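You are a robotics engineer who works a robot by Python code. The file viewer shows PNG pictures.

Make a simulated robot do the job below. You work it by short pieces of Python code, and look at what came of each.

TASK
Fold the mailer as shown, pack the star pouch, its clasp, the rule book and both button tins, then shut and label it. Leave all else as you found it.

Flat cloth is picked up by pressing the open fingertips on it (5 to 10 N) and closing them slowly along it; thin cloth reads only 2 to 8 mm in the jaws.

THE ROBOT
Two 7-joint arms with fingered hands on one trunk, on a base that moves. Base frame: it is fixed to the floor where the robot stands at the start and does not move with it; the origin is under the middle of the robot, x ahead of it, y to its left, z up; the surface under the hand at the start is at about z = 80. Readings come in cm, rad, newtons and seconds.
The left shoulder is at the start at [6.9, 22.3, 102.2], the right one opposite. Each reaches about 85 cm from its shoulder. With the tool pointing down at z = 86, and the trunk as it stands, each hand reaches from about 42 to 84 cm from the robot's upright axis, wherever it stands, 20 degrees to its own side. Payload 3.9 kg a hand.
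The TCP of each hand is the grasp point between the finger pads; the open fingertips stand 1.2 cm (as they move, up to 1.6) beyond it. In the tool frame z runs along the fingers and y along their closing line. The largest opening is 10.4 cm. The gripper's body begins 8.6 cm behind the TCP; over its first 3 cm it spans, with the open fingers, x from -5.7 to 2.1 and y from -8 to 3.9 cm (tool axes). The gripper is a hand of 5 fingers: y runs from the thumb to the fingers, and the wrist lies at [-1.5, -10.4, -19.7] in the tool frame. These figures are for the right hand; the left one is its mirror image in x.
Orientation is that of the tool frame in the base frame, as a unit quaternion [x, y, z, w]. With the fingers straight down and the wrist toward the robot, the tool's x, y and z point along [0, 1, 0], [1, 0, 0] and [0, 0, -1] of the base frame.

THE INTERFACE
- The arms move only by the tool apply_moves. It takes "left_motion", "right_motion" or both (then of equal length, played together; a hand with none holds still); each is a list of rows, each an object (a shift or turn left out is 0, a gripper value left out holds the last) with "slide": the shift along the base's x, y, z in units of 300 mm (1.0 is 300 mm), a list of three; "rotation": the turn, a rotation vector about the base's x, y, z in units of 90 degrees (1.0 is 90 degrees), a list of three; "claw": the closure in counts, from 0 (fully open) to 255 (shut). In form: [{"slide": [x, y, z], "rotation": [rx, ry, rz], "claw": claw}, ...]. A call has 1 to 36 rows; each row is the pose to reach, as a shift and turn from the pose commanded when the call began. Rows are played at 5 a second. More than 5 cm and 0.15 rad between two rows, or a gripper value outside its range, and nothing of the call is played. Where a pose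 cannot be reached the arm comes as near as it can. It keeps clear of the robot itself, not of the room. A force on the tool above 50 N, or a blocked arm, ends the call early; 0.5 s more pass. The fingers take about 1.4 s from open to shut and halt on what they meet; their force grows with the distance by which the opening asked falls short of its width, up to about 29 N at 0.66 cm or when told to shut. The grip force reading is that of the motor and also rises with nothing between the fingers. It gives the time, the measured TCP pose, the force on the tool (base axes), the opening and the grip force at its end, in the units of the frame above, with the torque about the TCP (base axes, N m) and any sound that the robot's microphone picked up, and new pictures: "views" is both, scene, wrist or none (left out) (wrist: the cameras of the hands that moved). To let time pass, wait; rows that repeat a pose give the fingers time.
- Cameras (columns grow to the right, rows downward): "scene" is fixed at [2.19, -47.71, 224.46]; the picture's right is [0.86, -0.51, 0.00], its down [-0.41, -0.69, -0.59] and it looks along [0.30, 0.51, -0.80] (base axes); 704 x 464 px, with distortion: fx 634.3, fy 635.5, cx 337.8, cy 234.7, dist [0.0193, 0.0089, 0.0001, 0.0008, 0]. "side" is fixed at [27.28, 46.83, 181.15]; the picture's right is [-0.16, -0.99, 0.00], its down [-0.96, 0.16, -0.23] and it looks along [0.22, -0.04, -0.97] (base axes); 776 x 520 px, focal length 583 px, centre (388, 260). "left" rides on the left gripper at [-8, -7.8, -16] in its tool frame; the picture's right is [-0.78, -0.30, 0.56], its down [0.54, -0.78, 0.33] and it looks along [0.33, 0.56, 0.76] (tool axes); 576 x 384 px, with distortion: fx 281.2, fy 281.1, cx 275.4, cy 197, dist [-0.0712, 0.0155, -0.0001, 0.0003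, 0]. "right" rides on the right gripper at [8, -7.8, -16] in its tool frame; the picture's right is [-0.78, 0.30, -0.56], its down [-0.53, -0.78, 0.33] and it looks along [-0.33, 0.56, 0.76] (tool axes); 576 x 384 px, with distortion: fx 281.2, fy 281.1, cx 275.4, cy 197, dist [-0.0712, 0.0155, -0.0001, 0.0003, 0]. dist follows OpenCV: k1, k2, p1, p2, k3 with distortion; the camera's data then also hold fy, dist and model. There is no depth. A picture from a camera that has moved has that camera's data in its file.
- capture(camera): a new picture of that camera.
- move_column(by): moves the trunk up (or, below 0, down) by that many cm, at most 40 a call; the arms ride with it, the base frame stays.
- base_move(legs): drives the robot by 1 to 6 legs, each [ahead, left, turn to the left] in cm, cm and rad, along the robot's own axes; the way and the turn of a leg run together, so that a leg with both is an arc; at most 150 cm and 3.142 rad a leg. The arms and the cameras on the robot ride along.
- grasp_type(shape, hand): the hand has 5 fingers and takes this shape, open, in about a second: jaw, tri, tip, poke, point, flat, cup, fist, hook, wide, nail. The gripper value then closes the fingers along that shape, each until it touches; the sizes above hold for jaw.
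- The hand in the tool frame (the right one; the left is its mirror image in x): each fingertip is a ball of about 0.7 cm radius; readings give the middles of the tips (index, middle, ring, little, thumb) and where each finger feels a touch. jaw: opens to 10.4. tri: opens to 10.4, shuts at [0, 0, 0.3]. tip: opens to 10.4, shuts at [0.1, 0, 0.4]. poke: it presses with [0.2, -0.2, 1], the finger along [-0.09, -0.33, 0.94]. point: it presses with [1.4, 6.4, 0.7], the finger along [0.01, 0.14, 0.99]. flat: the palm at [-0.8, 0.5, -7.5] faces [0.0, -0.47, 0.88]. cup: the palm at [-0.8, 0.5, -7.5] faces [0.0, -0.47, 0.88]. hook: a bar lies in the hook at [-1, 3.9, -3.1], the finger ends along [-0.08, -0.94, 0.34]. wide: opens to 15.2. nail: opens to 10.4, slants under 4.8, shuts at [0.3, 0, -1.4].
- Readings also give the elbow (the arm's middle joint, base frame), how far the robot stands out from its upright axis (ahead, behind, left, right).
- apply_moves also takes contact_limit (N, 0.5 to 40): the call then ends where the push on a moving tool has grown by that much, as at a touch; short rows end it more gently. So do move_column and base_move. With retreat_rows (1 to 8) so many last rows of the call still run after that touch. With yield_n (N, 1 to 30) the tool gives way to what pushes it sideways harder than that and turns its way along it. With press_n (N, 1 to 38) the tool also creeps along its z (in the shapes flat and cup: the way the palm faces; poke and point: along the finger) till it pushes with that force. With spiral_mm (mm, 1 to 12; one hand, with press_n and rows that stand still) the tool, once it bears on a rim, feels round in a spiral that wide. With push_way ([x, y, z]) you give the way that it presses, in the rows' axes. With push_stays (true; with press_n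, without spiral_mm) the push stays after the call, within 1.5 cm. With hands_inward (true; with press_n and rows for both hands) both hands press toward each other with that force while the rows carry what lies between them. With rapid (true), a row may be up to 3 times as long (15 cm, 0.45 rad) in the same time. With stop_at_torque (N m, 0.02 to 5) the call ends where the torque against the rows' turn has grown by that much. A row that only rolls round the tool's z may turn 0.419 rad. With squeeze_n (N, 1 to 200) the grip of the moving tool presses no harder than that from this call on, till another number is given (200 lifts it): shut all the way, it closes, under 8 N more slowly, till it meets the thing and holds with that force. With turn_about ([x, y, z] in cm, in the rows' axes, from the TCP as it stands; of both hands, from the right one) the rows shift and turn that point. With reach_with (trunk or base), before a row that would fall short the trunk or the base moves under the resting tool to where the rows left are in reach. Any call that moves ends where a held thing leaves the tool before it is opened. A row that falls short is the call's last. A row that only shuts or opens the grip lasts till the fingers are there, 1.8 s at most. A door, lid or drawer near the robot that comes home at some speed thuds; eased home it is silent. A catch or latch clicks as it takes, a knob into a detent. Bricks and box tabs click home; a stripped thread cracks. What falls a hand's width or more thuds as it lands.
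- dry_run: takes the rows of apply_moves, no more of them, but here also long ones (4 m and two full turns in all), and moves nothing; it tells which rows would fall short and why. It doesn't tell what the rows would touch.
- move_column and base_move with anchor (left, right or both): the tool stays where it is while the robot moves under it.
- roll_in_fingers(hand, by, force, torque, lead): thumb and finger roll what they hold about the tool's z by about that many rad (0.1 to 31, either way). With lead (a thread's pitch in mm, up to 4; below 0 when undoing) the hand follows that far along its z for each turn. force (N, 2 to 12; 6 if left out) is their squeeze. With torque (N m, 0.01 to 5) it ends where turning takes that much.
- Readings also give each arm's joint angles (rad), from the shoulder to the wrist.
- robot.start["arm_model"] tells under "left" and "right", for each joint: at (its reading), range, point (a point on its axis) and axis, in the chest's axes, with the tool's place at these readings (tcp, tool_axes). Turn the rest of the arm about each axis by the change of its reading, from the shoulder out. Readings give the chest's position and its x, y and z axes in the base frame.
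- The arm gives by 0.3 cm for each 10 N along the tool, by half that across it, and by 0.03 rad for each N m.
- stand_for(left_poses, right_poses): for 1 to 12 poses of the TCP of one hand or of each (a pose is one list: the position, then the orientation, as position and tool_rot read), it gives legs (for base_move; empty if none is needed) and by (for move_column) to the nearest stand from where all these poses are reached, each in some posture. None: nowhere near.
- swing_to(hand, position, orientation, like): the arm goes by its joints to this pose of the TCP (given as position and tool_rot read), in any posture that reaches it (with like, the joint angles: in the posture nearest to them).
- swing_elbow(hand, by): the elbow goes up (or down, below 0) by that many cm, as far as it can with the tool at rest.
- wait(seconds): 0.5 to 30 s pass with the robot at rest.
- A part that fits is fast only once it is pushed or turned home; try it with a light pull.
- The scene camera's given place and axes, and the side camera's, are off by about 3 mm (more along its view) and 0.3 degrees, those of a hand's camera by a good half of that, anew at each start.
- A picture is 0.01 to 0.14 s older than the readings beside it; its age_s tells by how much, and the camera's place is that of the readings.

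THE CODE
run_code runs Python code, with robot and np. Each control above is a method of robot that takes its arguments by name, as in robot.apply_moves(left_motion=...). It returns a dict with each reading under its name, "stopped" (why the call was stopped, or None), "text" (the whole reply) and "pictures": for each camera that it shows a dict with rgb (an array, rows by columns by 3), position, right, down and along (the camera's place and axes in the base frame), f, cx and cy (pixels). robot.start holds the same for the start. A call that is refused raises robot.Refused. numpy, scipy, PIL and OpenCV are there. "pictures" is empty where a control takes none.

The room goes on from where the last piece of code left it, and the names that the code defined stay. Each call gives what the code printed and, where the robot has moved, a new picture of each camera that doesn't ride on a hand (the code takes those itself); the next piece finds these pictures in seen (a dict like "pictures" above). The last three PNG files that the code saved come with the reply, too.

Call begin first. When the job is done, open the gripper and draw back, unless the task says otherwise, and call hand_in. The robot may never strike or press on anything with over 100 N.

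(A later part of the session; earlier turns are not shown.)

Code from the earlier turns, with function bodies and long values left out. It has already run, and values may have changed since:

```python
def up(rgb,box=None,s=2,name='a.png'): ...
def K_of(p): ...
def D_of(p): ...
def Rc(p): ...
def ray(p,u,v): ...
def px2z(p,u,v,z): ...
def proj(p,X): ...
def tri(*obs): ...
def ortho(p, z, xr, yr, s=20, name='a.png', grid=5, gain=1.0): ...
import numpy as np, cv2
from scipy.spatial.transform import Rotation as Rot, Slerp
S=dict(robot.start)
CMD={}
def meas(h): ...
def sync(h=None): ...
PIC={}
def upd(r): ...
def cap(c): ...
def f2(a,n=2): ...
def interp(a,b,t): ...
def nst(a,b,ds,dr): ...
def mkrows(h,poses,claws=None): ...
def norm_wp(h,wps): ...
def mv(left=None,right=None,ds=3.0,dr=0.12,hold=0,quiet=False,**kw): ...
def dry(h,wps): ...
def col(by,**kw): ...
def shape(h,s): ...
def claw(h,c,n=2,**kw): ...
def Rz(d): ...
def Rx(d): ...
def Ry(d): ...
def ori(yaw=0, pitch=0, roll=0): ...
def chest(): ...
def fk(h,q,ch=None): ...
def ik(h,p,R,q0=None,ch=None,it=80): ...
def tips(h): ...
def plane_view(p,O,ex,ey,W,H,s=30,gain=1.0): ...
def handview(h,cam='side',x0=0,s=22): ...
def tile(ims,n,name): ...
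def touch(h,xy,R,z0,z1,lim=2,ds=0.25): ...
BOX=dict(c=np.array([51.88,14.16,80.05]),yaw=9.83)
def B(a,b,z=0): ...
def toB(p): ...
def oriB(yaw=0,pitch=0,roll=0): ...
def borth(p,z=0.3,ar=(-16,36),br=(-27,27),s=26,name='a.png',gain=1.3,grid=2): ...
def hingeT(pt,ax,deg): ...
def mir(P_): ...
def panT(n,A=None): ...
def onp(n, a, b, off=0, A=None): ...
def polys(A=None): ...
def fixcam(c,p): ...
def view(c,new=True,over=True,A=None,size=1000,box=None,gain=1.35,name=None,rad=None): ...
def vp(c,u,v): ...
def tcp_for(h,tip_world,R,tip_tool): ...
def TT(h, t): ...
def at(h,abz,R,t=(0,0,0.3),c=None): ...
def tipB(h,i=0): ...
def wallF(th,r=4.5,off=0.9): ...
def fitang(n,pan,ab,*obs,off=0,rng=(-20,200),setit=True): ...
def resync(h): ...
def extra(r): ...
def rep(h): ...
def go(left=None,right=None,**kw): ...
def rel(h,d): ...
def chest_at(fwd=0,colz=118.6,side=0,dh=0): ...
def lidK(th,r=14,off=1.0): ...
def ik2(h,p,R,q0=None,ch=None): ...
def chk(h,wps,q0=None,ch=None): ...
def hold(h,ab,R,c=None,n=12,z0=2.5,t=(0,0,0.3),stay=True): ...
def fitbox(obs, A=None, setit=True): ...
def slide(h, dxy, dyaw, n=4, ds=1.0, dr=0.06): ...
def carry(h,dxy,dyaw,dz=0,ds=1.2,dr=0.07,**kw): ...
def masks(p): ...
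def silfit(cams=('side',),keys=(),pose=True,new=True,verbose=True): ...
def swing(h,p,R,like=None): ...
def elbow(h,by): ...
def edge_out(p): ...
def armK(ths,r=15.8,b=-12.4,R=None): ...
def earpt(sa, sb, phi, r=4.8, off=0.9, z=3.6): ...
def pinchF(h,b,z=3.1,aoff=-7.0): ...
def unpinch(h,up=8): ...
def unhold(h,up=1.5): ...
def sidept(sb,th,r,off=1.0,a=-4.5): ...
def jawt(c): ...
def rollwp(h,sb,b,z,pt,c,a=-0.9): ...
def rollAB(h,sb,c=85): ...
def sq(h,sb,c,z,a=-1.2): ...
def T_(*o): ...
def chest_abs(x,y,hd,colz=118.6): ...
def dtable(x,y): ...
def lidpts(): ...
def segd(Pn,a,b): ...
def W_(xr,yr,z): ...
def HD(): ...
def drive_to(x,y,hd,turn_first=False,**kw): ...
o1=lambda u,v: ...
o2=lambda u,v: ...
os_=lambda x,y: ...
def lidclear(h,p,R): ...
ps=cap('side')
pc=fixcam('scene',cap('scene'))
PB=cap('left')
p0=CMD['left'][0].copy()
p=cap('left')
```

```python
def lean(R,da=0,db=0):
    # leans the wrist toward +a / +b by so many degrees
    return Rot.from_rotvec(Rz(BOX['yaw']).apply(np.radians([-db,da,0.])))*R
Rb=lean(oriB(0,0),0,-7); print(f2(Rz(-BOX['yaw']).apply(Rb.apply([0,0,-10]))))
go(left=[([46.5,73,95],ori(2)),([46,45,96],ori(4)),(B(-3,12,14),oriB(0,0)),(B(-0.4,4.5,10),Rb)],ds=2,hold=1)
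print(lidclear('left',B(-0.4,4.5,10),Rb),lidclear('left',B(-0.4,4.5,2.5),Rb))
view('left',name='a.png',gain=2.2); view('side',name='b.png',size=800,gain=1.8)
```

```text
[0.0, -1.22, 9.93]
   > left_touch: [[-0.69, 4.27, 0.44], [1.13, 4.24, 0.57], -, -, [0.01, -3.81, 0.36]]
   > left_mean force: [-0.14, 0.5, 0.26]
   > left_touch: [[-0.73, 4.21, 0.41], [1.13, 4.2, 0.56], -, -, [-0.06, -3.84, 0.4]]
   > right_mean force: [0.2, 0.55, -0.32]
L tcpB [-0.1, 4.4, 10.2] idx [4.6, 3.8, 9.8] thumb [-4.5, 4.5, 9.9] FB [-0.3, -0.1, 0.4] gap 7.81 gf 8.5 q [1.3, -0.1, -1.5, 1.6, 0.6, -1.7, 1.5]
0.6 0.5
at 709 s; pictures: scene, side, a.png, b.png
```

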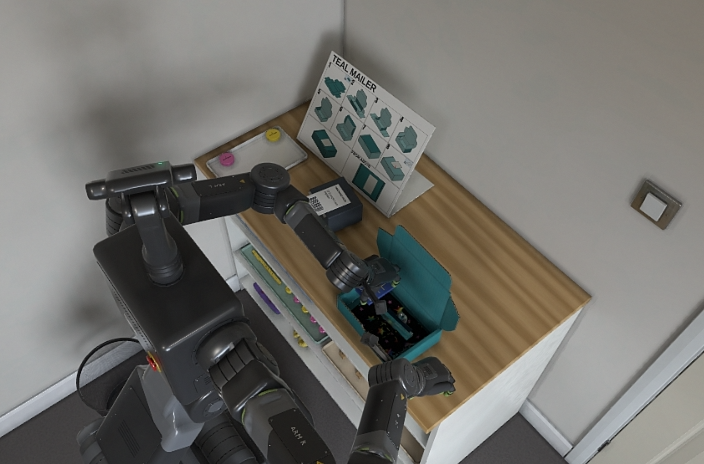

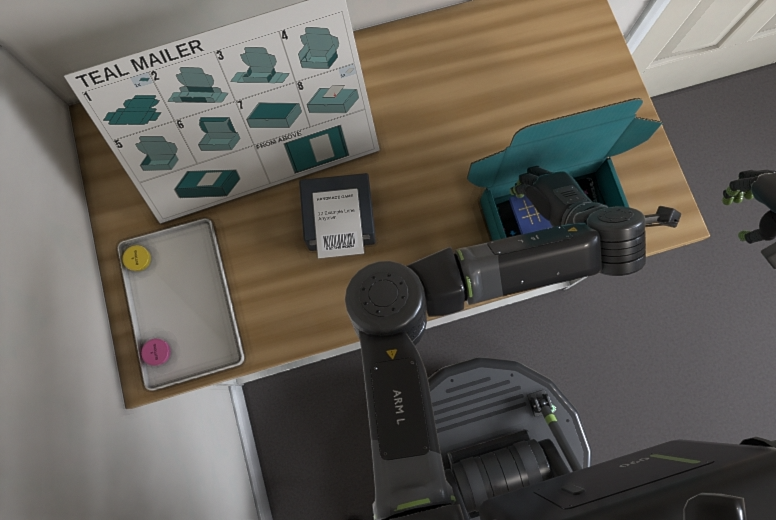

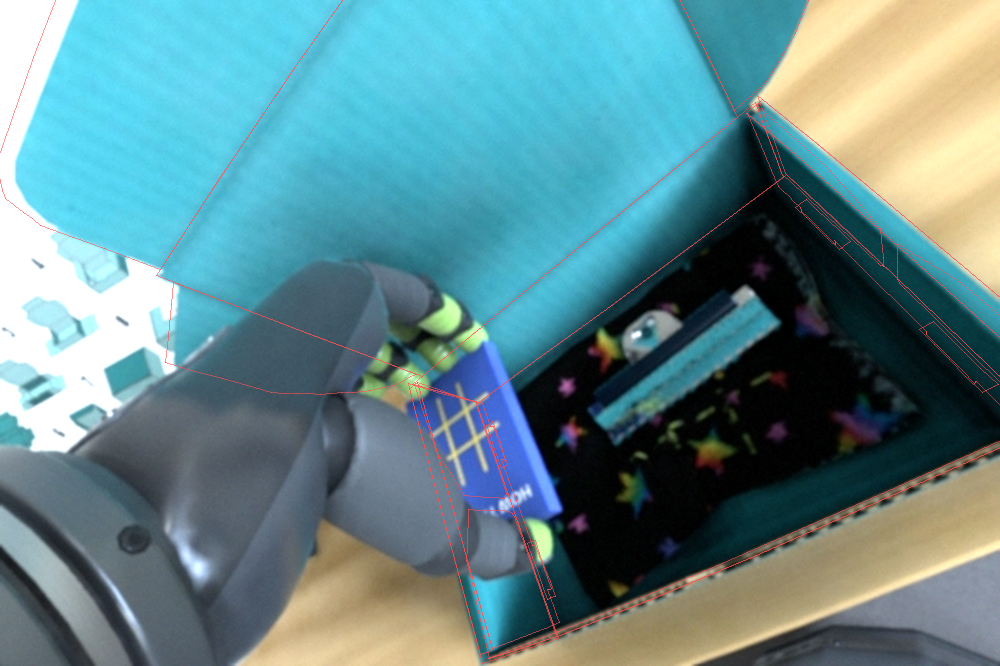

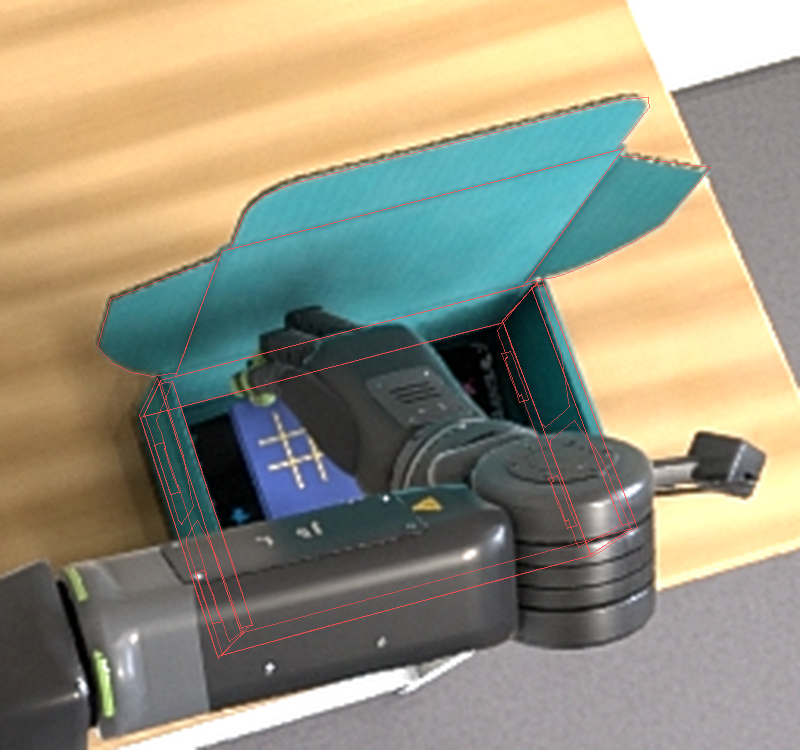

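```python
go(left=[(B(-0.3,4.5,4.2),None)],ds=0.6,contact_limit=2.0)
if not S['stopped']: go(left=[(B(-0.3,4.5,1.5),None)],ds=0.3,contact_limit=1.8)
view('left',name='a.png',gain=2.2,over=False)
```

```text
> left_touch: [[-0.56, 4.11, 0.36], [1.13, 4.16, 0.55], -, -, [-0.07, -3.8, 0.36]]
L tcpB [-0.5, 4.5, 4.2] idx [4.2, 4.0, 3.8] thumb [-5.0, 4.5, 3.8] FB [1.0, -0.2, -1.0] gap 8.13 gf 7.8 q [1.2, -0.1, -1.6, 1.5, 0.5, -1.6, 1.5]
   > left_touch: [[-0.59, 4.2, 0.39], [0.99, 4.16, 0.73], -, -, [0.03, -3.85, 0.3]]
   > stopped in row 7 (left hand): the force on the tool changed by as much as was asked; the commanded pose now lies on the row's line, as far along as the tool got
L tcpB [-0.5, 4.4, 2.4] idx [4.2, 3.9, 2.0] thumb [-4.8, 4.5, 2.1] FB [0.7, 0.9, 1.1] gap 7.6 gf 8.0 q [1.2, -0.1, -1.6, 1.5, 0.5, -1.6, 1.5]
at 714 s; pictures: scene, side, a.png
```

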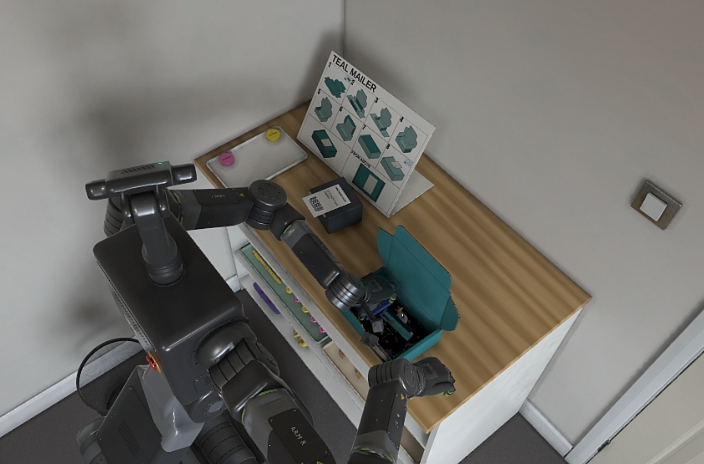

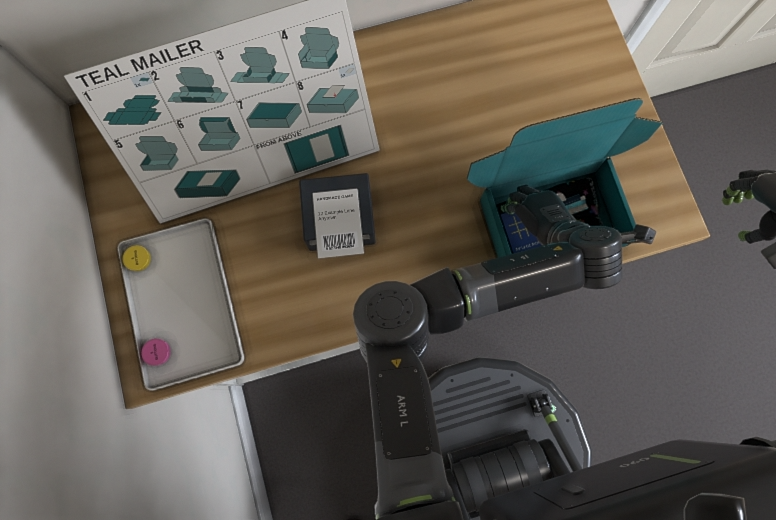

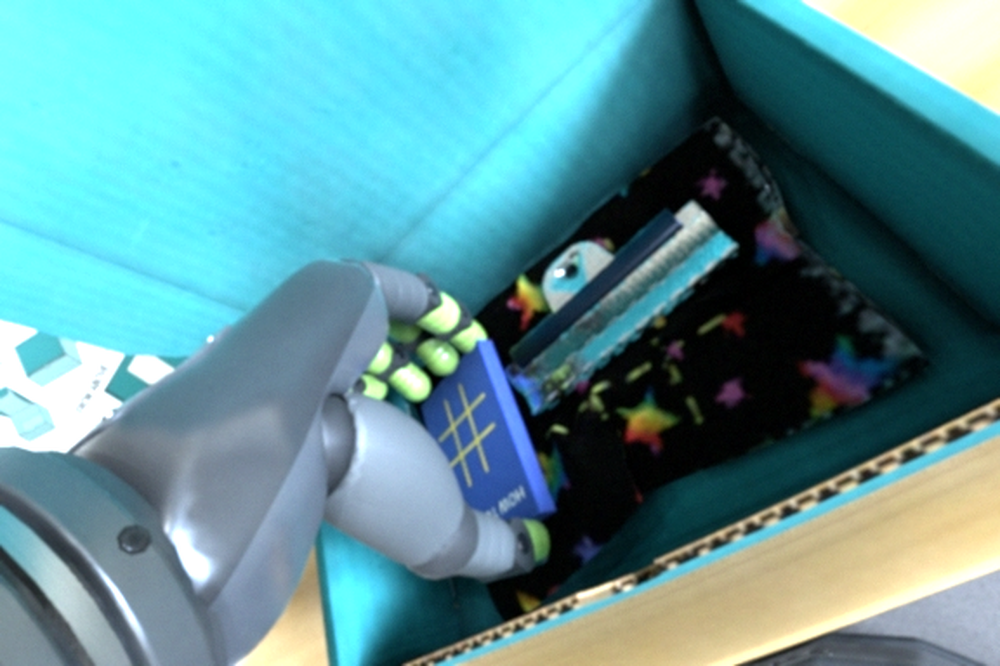

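```python
mv(left=[(None,None,c) for c in (65,55,45,36,36,36)])
go(left=[(B(-0.4,4.4,6),None),(B(-0.8,4.2,10),None),(B(-3,6,14),oriB(0,0))],ds=1.0)
view('left',name='a.png',gain=2.2,over=False)
Rt=ori(7.25,0,0); Rt=Rot.from_rotvec(Rz(7.25).apply([np.radians(18),0,0]))*Rt; print(f2(Rt.apply([0,0,-10])))
go(left=[([46,45,96],ori(5),105),([43,72,94],Rt),([41,81,88],Rt)],ds=2.5,hold=1)
print(S['left_elbow'],S['stands out'])
p=cap('left'); ortho(p,82.3,(33,63),(74,94),32,'b.png')
view('side',name='c.png',size=800,gain=1.8)
```

```text
> left_mean force: [0.08, -0.13, 0.47]
   > right_mean force: [-0.02, -0.08, -0.11]
L tcpB [-0.4, 4.5, 2.5] idx [4.9, 3.9, 2.0] thumb [-5.8, 4.5, 2.1] FB [0.7, -0.2, -0.4] gap 8.93 gf 0.0 q [1.2, -0.1, -1.6, 1.5, 0.5, -1.6, 1.5]
L tcpB [-3.1, 6.1, 14.0] idx [2.2, 5.4, 13.6] thumb [-8.4, 6.1, 13.7] FB [-0.5, 0.3, -0.5] gap 8.93 gf 0.0 q [1.3, 0.1, -1.5, 1.8, 0.7, -1.8, 1.6]
[0.39, -3.07, 9.51]
L tcpB [-4.2, 68.9, 7.9] idx [-0.5, 68.5, 7.5] thumb [-8.0, 68.9, 7.7] FB [-0.1, 0.1, -0.5] gap 6.04 gf 0.0 q [1.1, 1.6, -1.4, 1.9, 0.8, -0.8, 0.6]
[3.21, 78.18, 118.1] [47.9, 36.8, 61.1, 61.1]
at 725 s; pictures: scene, side, a.png, b.png, c.png
```

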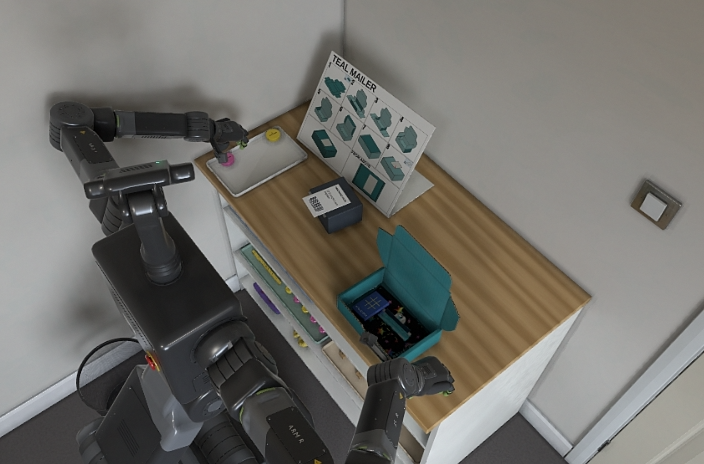

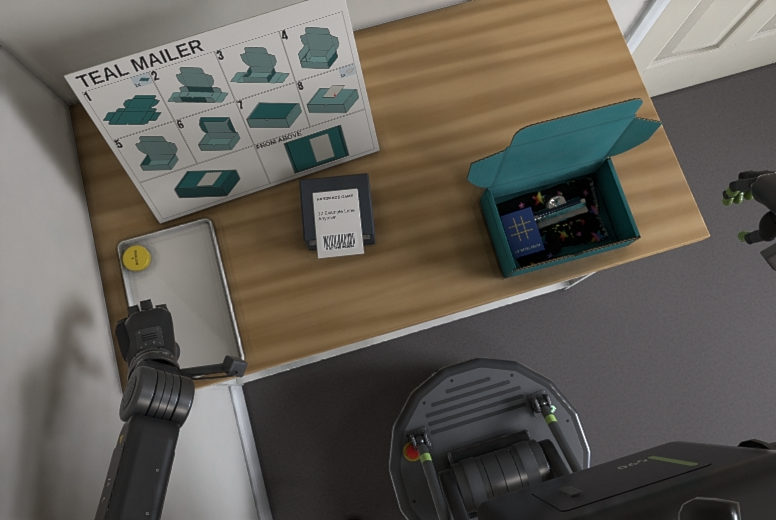

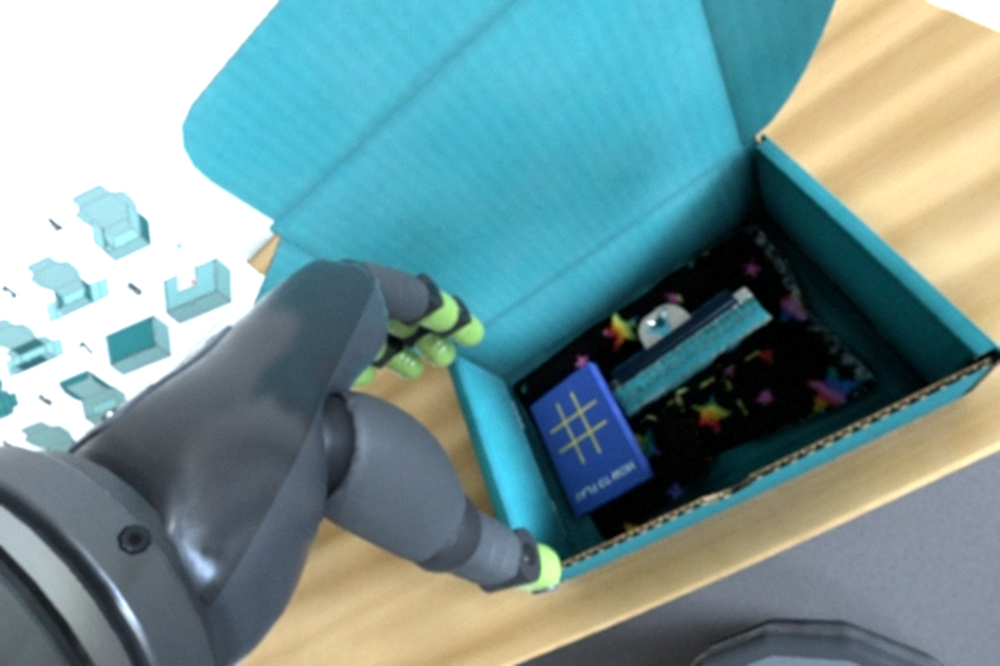

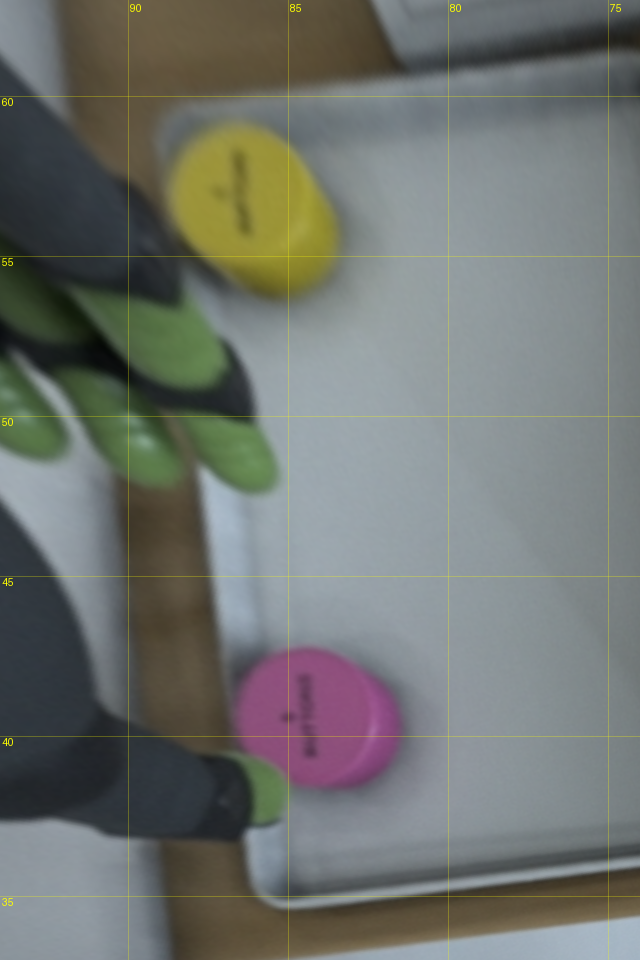

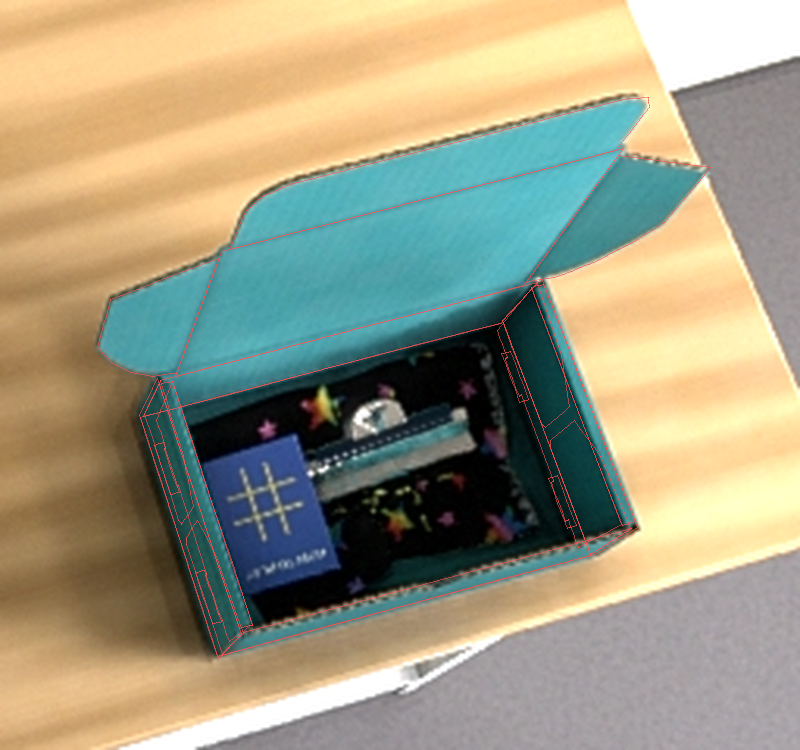

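```python
go(left=[([40.65,84.3,85.0],Rt,100)],ds=1.0,contact_limit=2.5,hold=1)
go(left=[([40.65,84.3,81.7],None)],ds=0.4,contact_limit=2.0)
print(S['left_position'],f2(tips('left'),1),S['left_elbow'])
p=cap('left'); up(np.clip(p['rgb']*1.3,0,255).astype(np.uint8),(180,120,420,384),3.5,'b.png')
```

```text
L tcpB [-4.3, 72.3, 4.9] idx [-0.4, 71.9, 4.4] thumb [-8.2, 72.3, 4.6] FB [0.8, 0.6, 0.7] gap 6.18 gf 0.0 q [1.0, 1.6, -1.4, 1.7, 0.8, -0.6, 0.5]
   > left_touch: [[-1.03, 4.1, 1.21], -, -, -, -]
L tcpB [-4.2, 72.3, 1.8] idx [-0.3, 71.9, 1.3] thumb [-8.1, 72.3, 1.5] FB [-0.5, 0.3, 0.2] gap 6.17 gf 0.1 q [1.0, 1.5, -1.5, 1.7, 0.7, -0.6, 0.7]
[40.76, 84.24, 81.89] [[44.6, 84.3, 81.4], [44.4, 85.9, 81.8], [44.4, 87.4, 82.7], [44.3, 88.4, 84.2], [36.8, 83.8, 81.5]] [4.96, 78.37, 116.34]
at 730 s; pictures: scene, side, b.png
```

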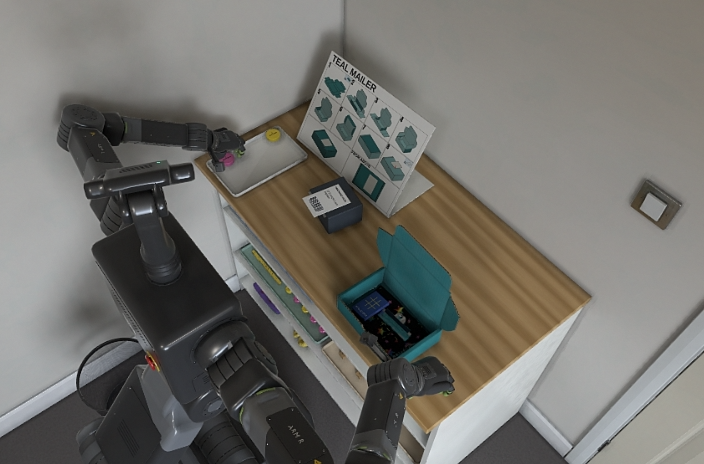

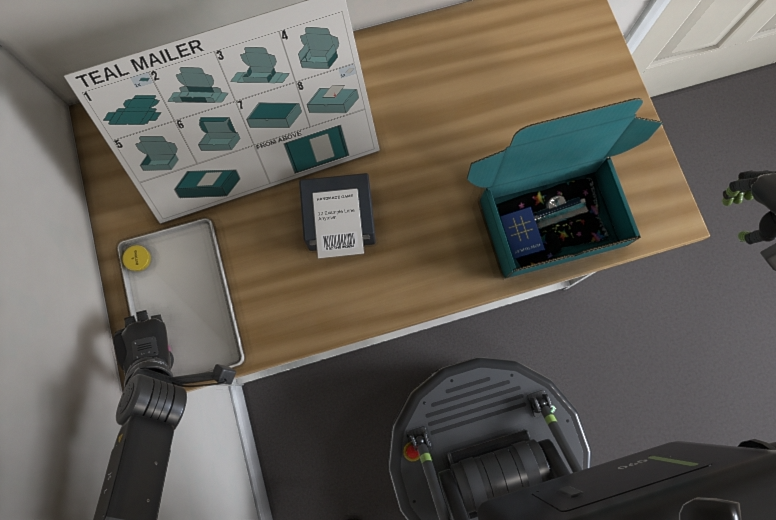

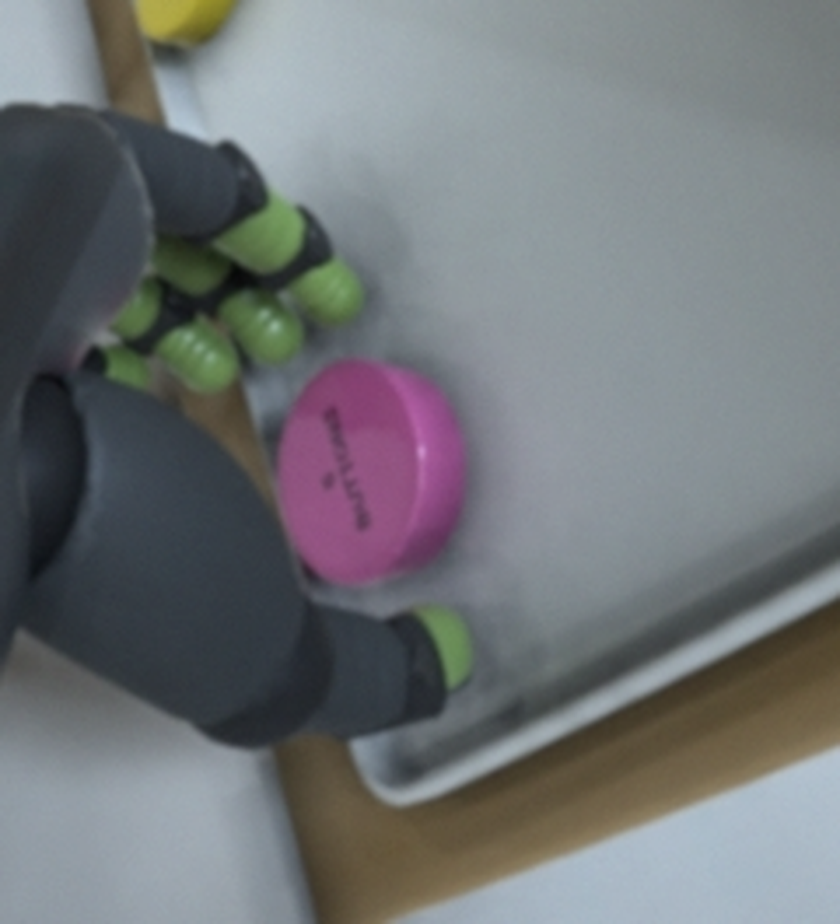

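```python
go(left=[(CMD['left'][0]+[0,0,0.25],None)],quiet=True)
mv(left=[(None,None,c) for c in np.linspace(110,175,7)]+[(None,None,175)]*3,squeeze_n=8)
p0=CMD['left'][0].copy()
go(left=[(p0+[0,-0.2,1.5],None),(p0+[0,-1,5],None)],ds=0.7,hold=2)
p=cap('left'); up(np.clip(p['rgb']*1.3,0,255).astype(np.uint8),(180,120,420,384),3.5,'b.png')
Rt2=Rz(BOX['yaw']-90-7.25)*Rt
w=[([43,72,94],Rt),([46,45,96],Rz(-20)*Rt),(B(-4,10,14),Rz(-65)*Rt),(B(-3.0,-4.7,10),Rt2),(B(-3.0,-4.7,2.5),Rt2)]
dry('left',w); q=chk('left',w)
```

```text
> left_mean force: [0.14, -0.15, 0.47]
   > left_touch: [[-0.38, 2.35, 0.5], [0.9, 2.24, 0.73], -, -, [-0.08, -2.03, 0.37]]
   > right_mean force: [-0.05, -0.06, 0.03]
L tcpB [-4.2, 72.3, 2.0] idx [-1.5, 71.9, 1.4] thumb [-6.7, 72.3, 1.8] FB [0.6, -0.5, 0.8] gap 3.74 gf 7.9 q [1.0, 1.5, -1.5, 1.7, 0.7, -0.6, 0.6]
   > stopped in row 5 (left hand): the held thing left the tool; the commanded pose is now the measured one
L tcpB [-4.4, 72.1, 3.5] idx [-2.1, 71.6, 2.8] thumb [-6.9, 72.2, 3.2] FB [0.3, 0.3, -0.6] gap 2.99 gf 0.0 q [1.0, 1.5, -1.5, 1.7, 0.8, -0.6, 0.6]
every row is in reach
left fingertips at the last pose, as now bent (base frame): [[49.8, 5.5, 82.0], [51.4, 5.6, 82.5], [52.8, 5.7, 83.4], [53.9, 5.6, 85.0], [49.9, 10.2, 82.3]]
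l [-3.3, 59.9, 14.0] err 0.0 0.0 q [1.1, 1.5, -1.3, 2.1, 0.8, -1.1, 0.7] elb [6.0, 78.0, 117.0] wr [-14.0, 55.0, 33.0]
l [-3.1, 32.7, 16.0] err 0.0 0.0 q [1.2, 0.8, -1.3, 2.3, 0.7, -1.6, 0.9] elb [25.0, 71.0, 111.0] wr [-15.0, 32.0, 35.0]
l [-4.0, 10.0, 14.0] err 0.0 0.0 q [1.3, 0.4, -1.4, 2.0, 0.8, -1.3, 0.4] elb [34.0, 58.0, 109.0] wr [-13.0, 17.0, 33.0]
l [-3.0, -4.7, 10.0] err 0.0 0.0 q [1.3, -0.0, -1.5, 1.5, 1.0, -0.9, -0.1] elb [37.0, 47.0, 109.0] wr [-8.0, 6.0, 29.0]
l [-3.0, -4.7, 2.5] err 0.0 0.0 q [1.2, -0.0, -1.6, 1.4, 0.9, -0.8, -0.1] elb [36.0, 47.0, 105.0] wr [-8.0, 6.0, 22.0]
at 735 s; pictures: scene, side, b.png
```

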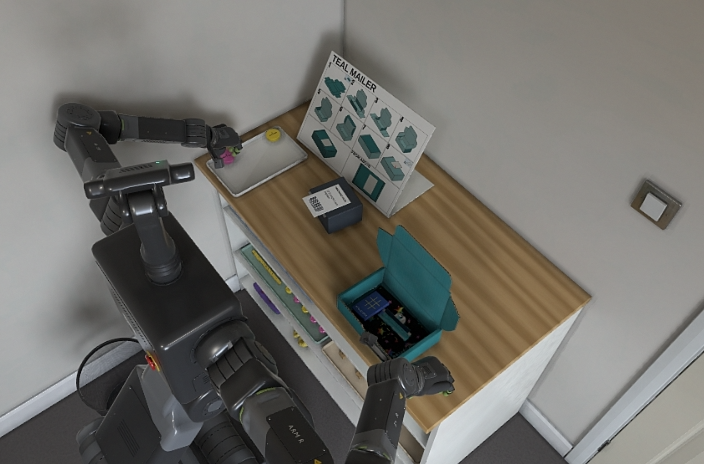

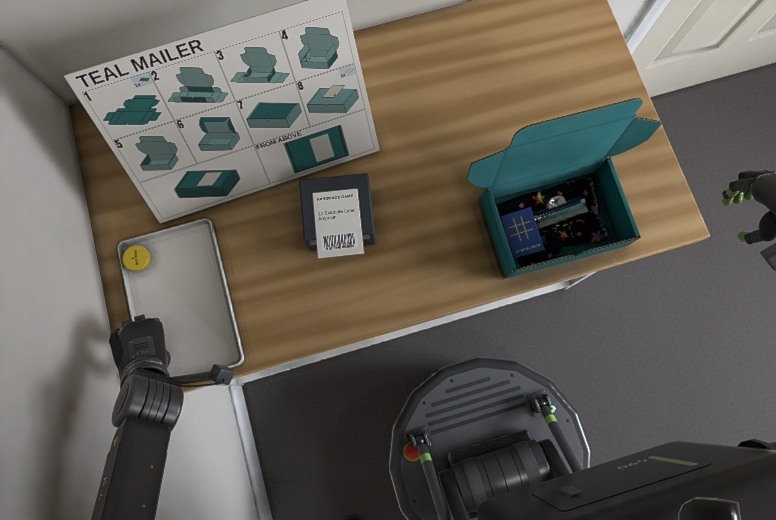

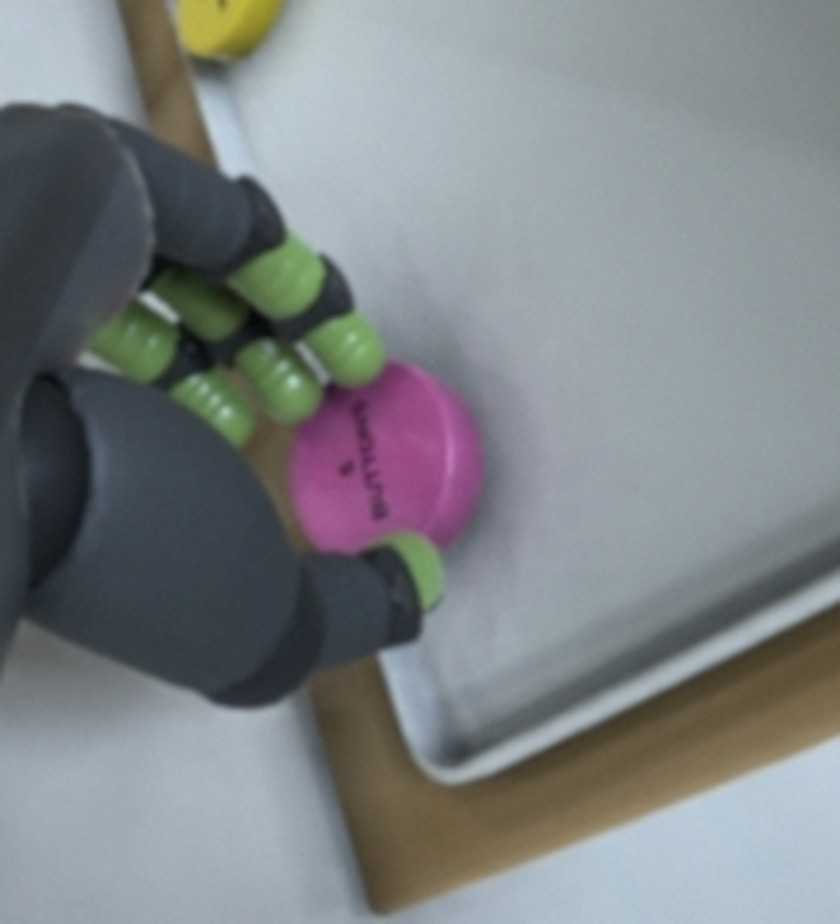

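```python
pA=PIC['left']
go(left=[(CMD['left'][0]+[1,-2,3],None,100)],hold=2,quiet=True)
shape('left','tri'); mv(left=[(None,None,100)]*3,quiet=True); print(S['left_fingertips'],S['left_finger_gap'])
Rt=Rot.from_rotvec(Rz(7.25).apply([np.radians(5),0,0]))*ori(7.25)
go(left=[([41.5,82.0,88],Rt)],hold=1)
pB=cap('left'); 
ortho(pA,82.0,(36,46),(79,90),70,'a.png'); ortho(pB,82.0,(36,46),(79,90),70,'b.png')
print(f2(pA['position']),f2(pB['position']))
```

```text
[[-0.98, 3.87, 0.43], [0.87, 3.88, 0.43], [2.48, -0.65, -5.5], [3.56, -0.79, -6.13], [-0.03, -3.85, 0.25]] 6.42
L tcpB [-3.6, 69.9, 7.9] idx [0.3, 69.0, 7.4] thumb [-7.4, 69.8, 7.7] FB [0.7, 0.2, 0.4] gap 6.41 gf 0.1 q [1.0, 1.6, -1.4, 1.7, 1.3, -0.6, 0.3]
[34.66, 70.64, 96.29] [35.09, 71.61, 103.35]
at 740 s; pictures: scene, side, a.png, b.png
```

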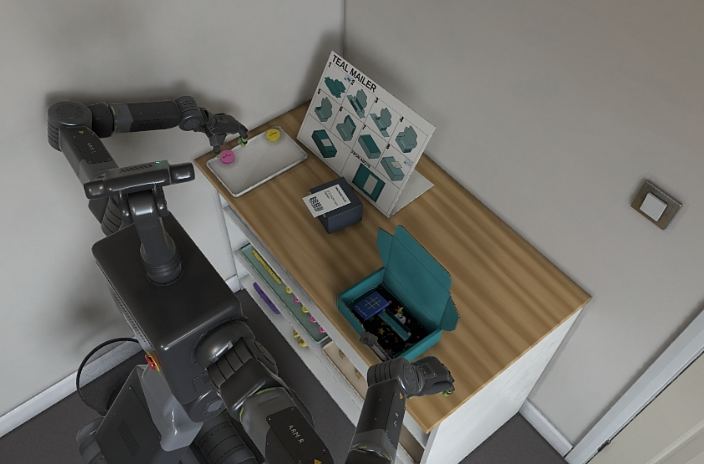

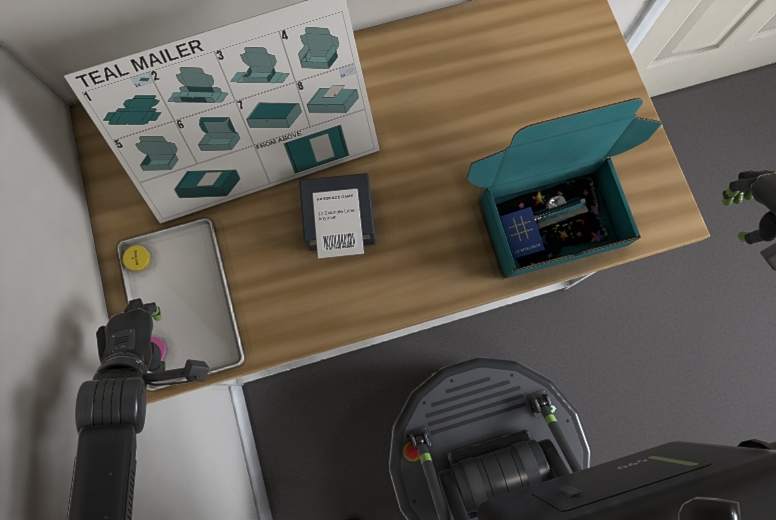

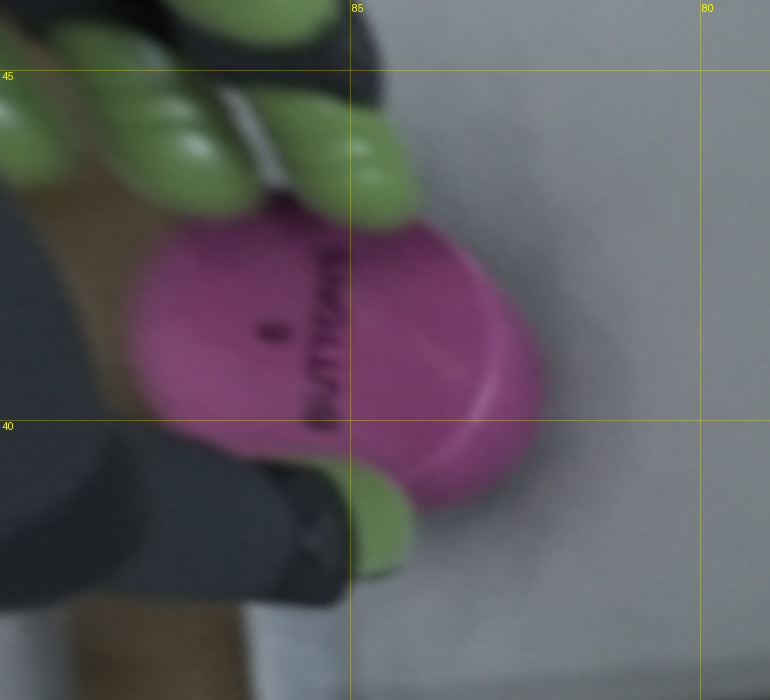

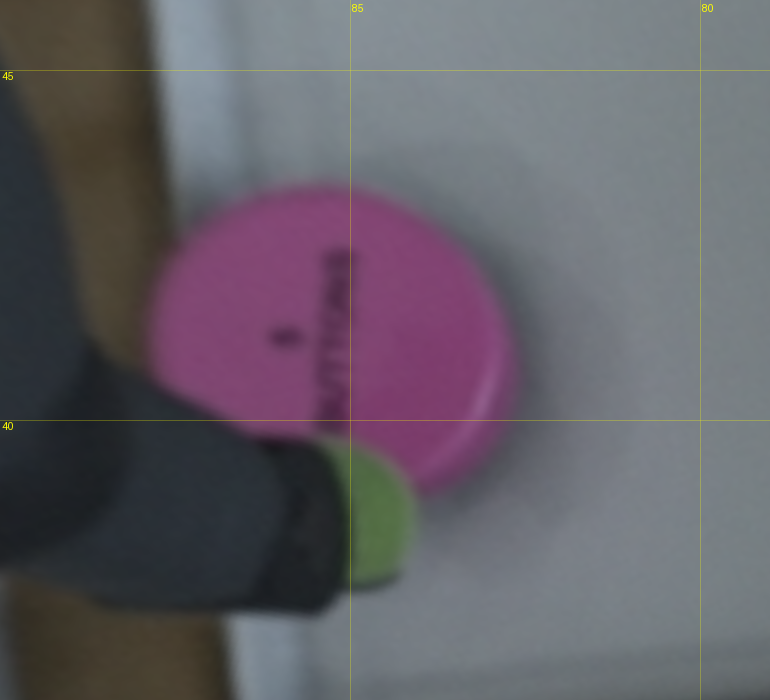

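```python
Rt=Rot.from_rotvec(Rz(7.25).apply([np.radians(12),0,0]))*ori(7.25)
go(left=[([41.0,84.6,85.0],Rt,100)],ds=1.0,contact_limit=2.5,hold=1)
go(left=[([40.97,85.1,81.7],None)],ds=0.4,contact_limit=2.0)
print(S['left_position'],f2(tips('left'),1),S['left_elbow'])
p=cap('left'); up(np.clip(p['rgb']*1.3,0,255).astype(np.uint8),(200,150,380,340),4.5,'a.png')
mv(left=[(None,None,c) for c in np.linspace(105,185,10)]+[(None,None,185)]*3,squeeze_n=7)
p=cap('left'); up(np.clip(p['rgb']*1.3,0,255).astype(np.uint8),(200,150,380,340),4.5,'b.png')
```

```text
L tcpB [-4.0, 72.5, 5.1] idx [-0.1, 71.7, 4.4] thumb [-7.8, 72.4, 4.8] FB [-0.1, 0.0, -0.8] gap 6.41 gf 0.1 q [1.0, 1.6, -1.4, 1.7, 1.1, -0.5, 0.4]
   > left_touch: [[-1.35, 4.13, 1.13], -, -, -, -]
L tcpB [-3.7, 73.1, 1.7] idx [0.1, 72.3, 1.1] thumb [-7.6, 73.0, 1.4] FB [-0.9, 0.5, 2.7] gap 6.39 gf 0.0 q [0.9, 1.5, -1.4, 1.6, 1.0, -0.5, 0.4]
[41.16, 85.1, 81.74] [[45.0, 84.7, 81.2], [44.9, 86.5, 81.5], [40.4, 86.3, 87.6], [40.1, 87.2, 88.5], [37.3, 84.6, 81.5]] [4.74, 78.18, 116.74]
   > left_mean force: [0.6, 0.21, 1.74]
   > left_touch: [[-1.07, 2.56, 0.76], [0.64, 2.39, 0.26], -, -, [0.01, -1.97, 0.2]]
   > right_mean force: [0.08, -0.17, 0.0]
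L tcpB [-3.8, 73.0, 1.8] idx [-1.1, 72.3, 1.2] thumb [-6.5, 73.1, 1.5] FB [0.6, 0.6, 1.5] gap 4.09 gf 6.7 q [0.9, 1.5, -1.4, 1.6, 1.0, -0.5, 0.4]
at 747 s; pictures: scene, side, a.png, b.png
```

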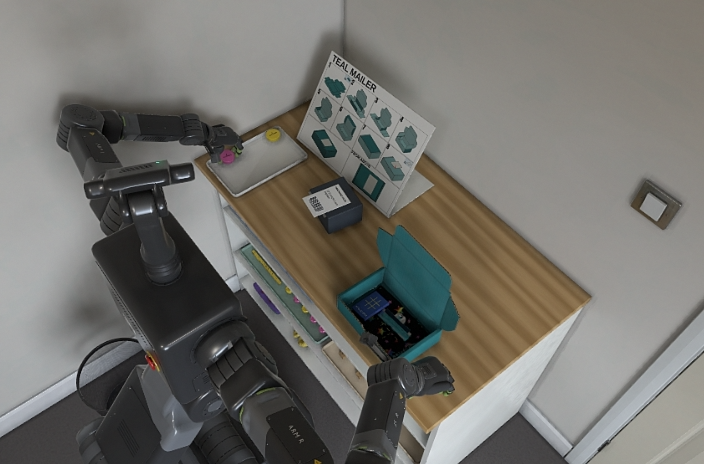

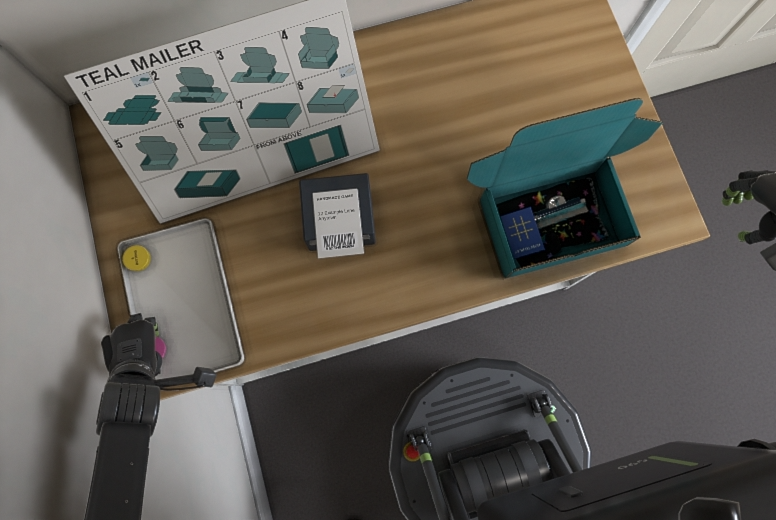

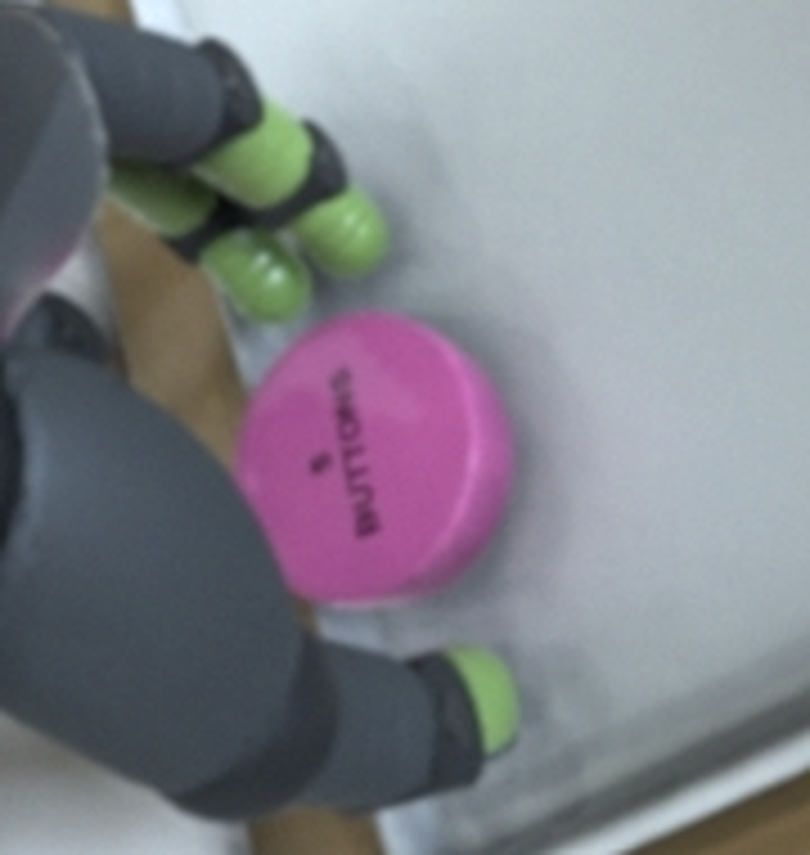

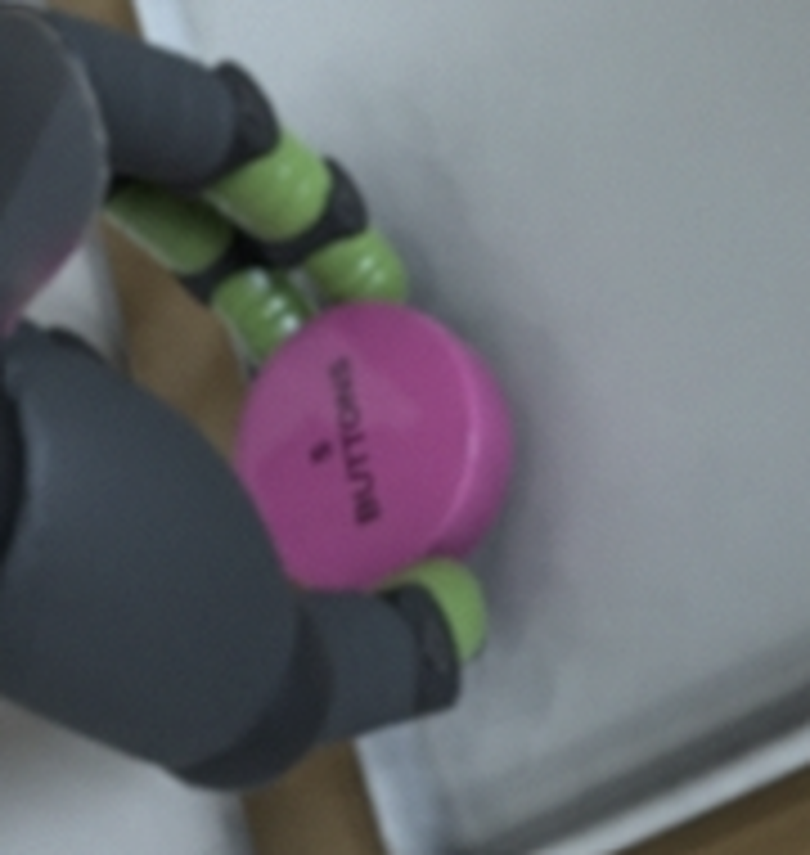

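```python
p0=CMD['left'][0].copy()
r=go(left=[(p0+[0,-0.2,1.5],None),(p0+[0,-1,5],None)],ds=0.6,hold=2)
p=cap('left'); up(np.clip(p['rgb']*1.3,0,255).astype(np.uint8),(200,150,380,340),4.5,'a.png')
if not r['stopped'] and S['left_finger_gap']>3.7:
    Rh=Rot.from_rotvec(Rz(7.25).apply([np.radians(3),0,0]))*ori(7.25)
    Rt2=Rz(BOX['yaw']-90-7.25)*Rh
    r=go(left=[([44,72,94],Rh),([47,45,95],Rz(-20)*Rh),(B(-3,10,13),Rz(-65)*Rh),(B(-3.0,-4.7,9.5),Rt2)],ds=2,dr=0.08,hold=1)
    view('left',name='b.png',gain=2.2)
```

```text
> left_mean force: [-0.6, -0.25, -0.35]
   > left_touch: [[-0.71, 2.31, 0.29], [0.65, 2.3, 0.25], -, -, [0.01, -2.11, 0.23]]
   > right_mean force: [-0.03, -0.57, -0.13]
L tcpB [-4.0, 72.1, 6.5] idx [-1.2, 71.3, 5.9] thumb [-6.7, 72.2, 6.1] FB [-0.8, -0.8, -1.3] gap 4.07 gf 6.9 q [1.0, 1.6, -1.4, 1.7, 1.1, -0.6, 0.4]
   > left_touch: [[-0.74, 2.31, 0.28], [0.72, 2.39, 0.34], -, -, [0.09, -1.95, 0.28]]
   > left_touch: [[-0.74, 2.28, 0.31], [0.76, 2.39, 0.33], -, -, [-0.01, -2.04, 0.22]]
L tcpB [-3.0, -4.8, 9.4] idx [-3.8, -7.6, 9.1] thumb [-3.0, -2.3, 9.1] FB [-0.1, 0.5, 0.0] gap 4.07 gf 6.7 q [1.3, -0.0, -1.5, 1.3, 1.4, -1.0, -0.3]
at 759 s; pictures: scene, side, a.png, b.png
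```

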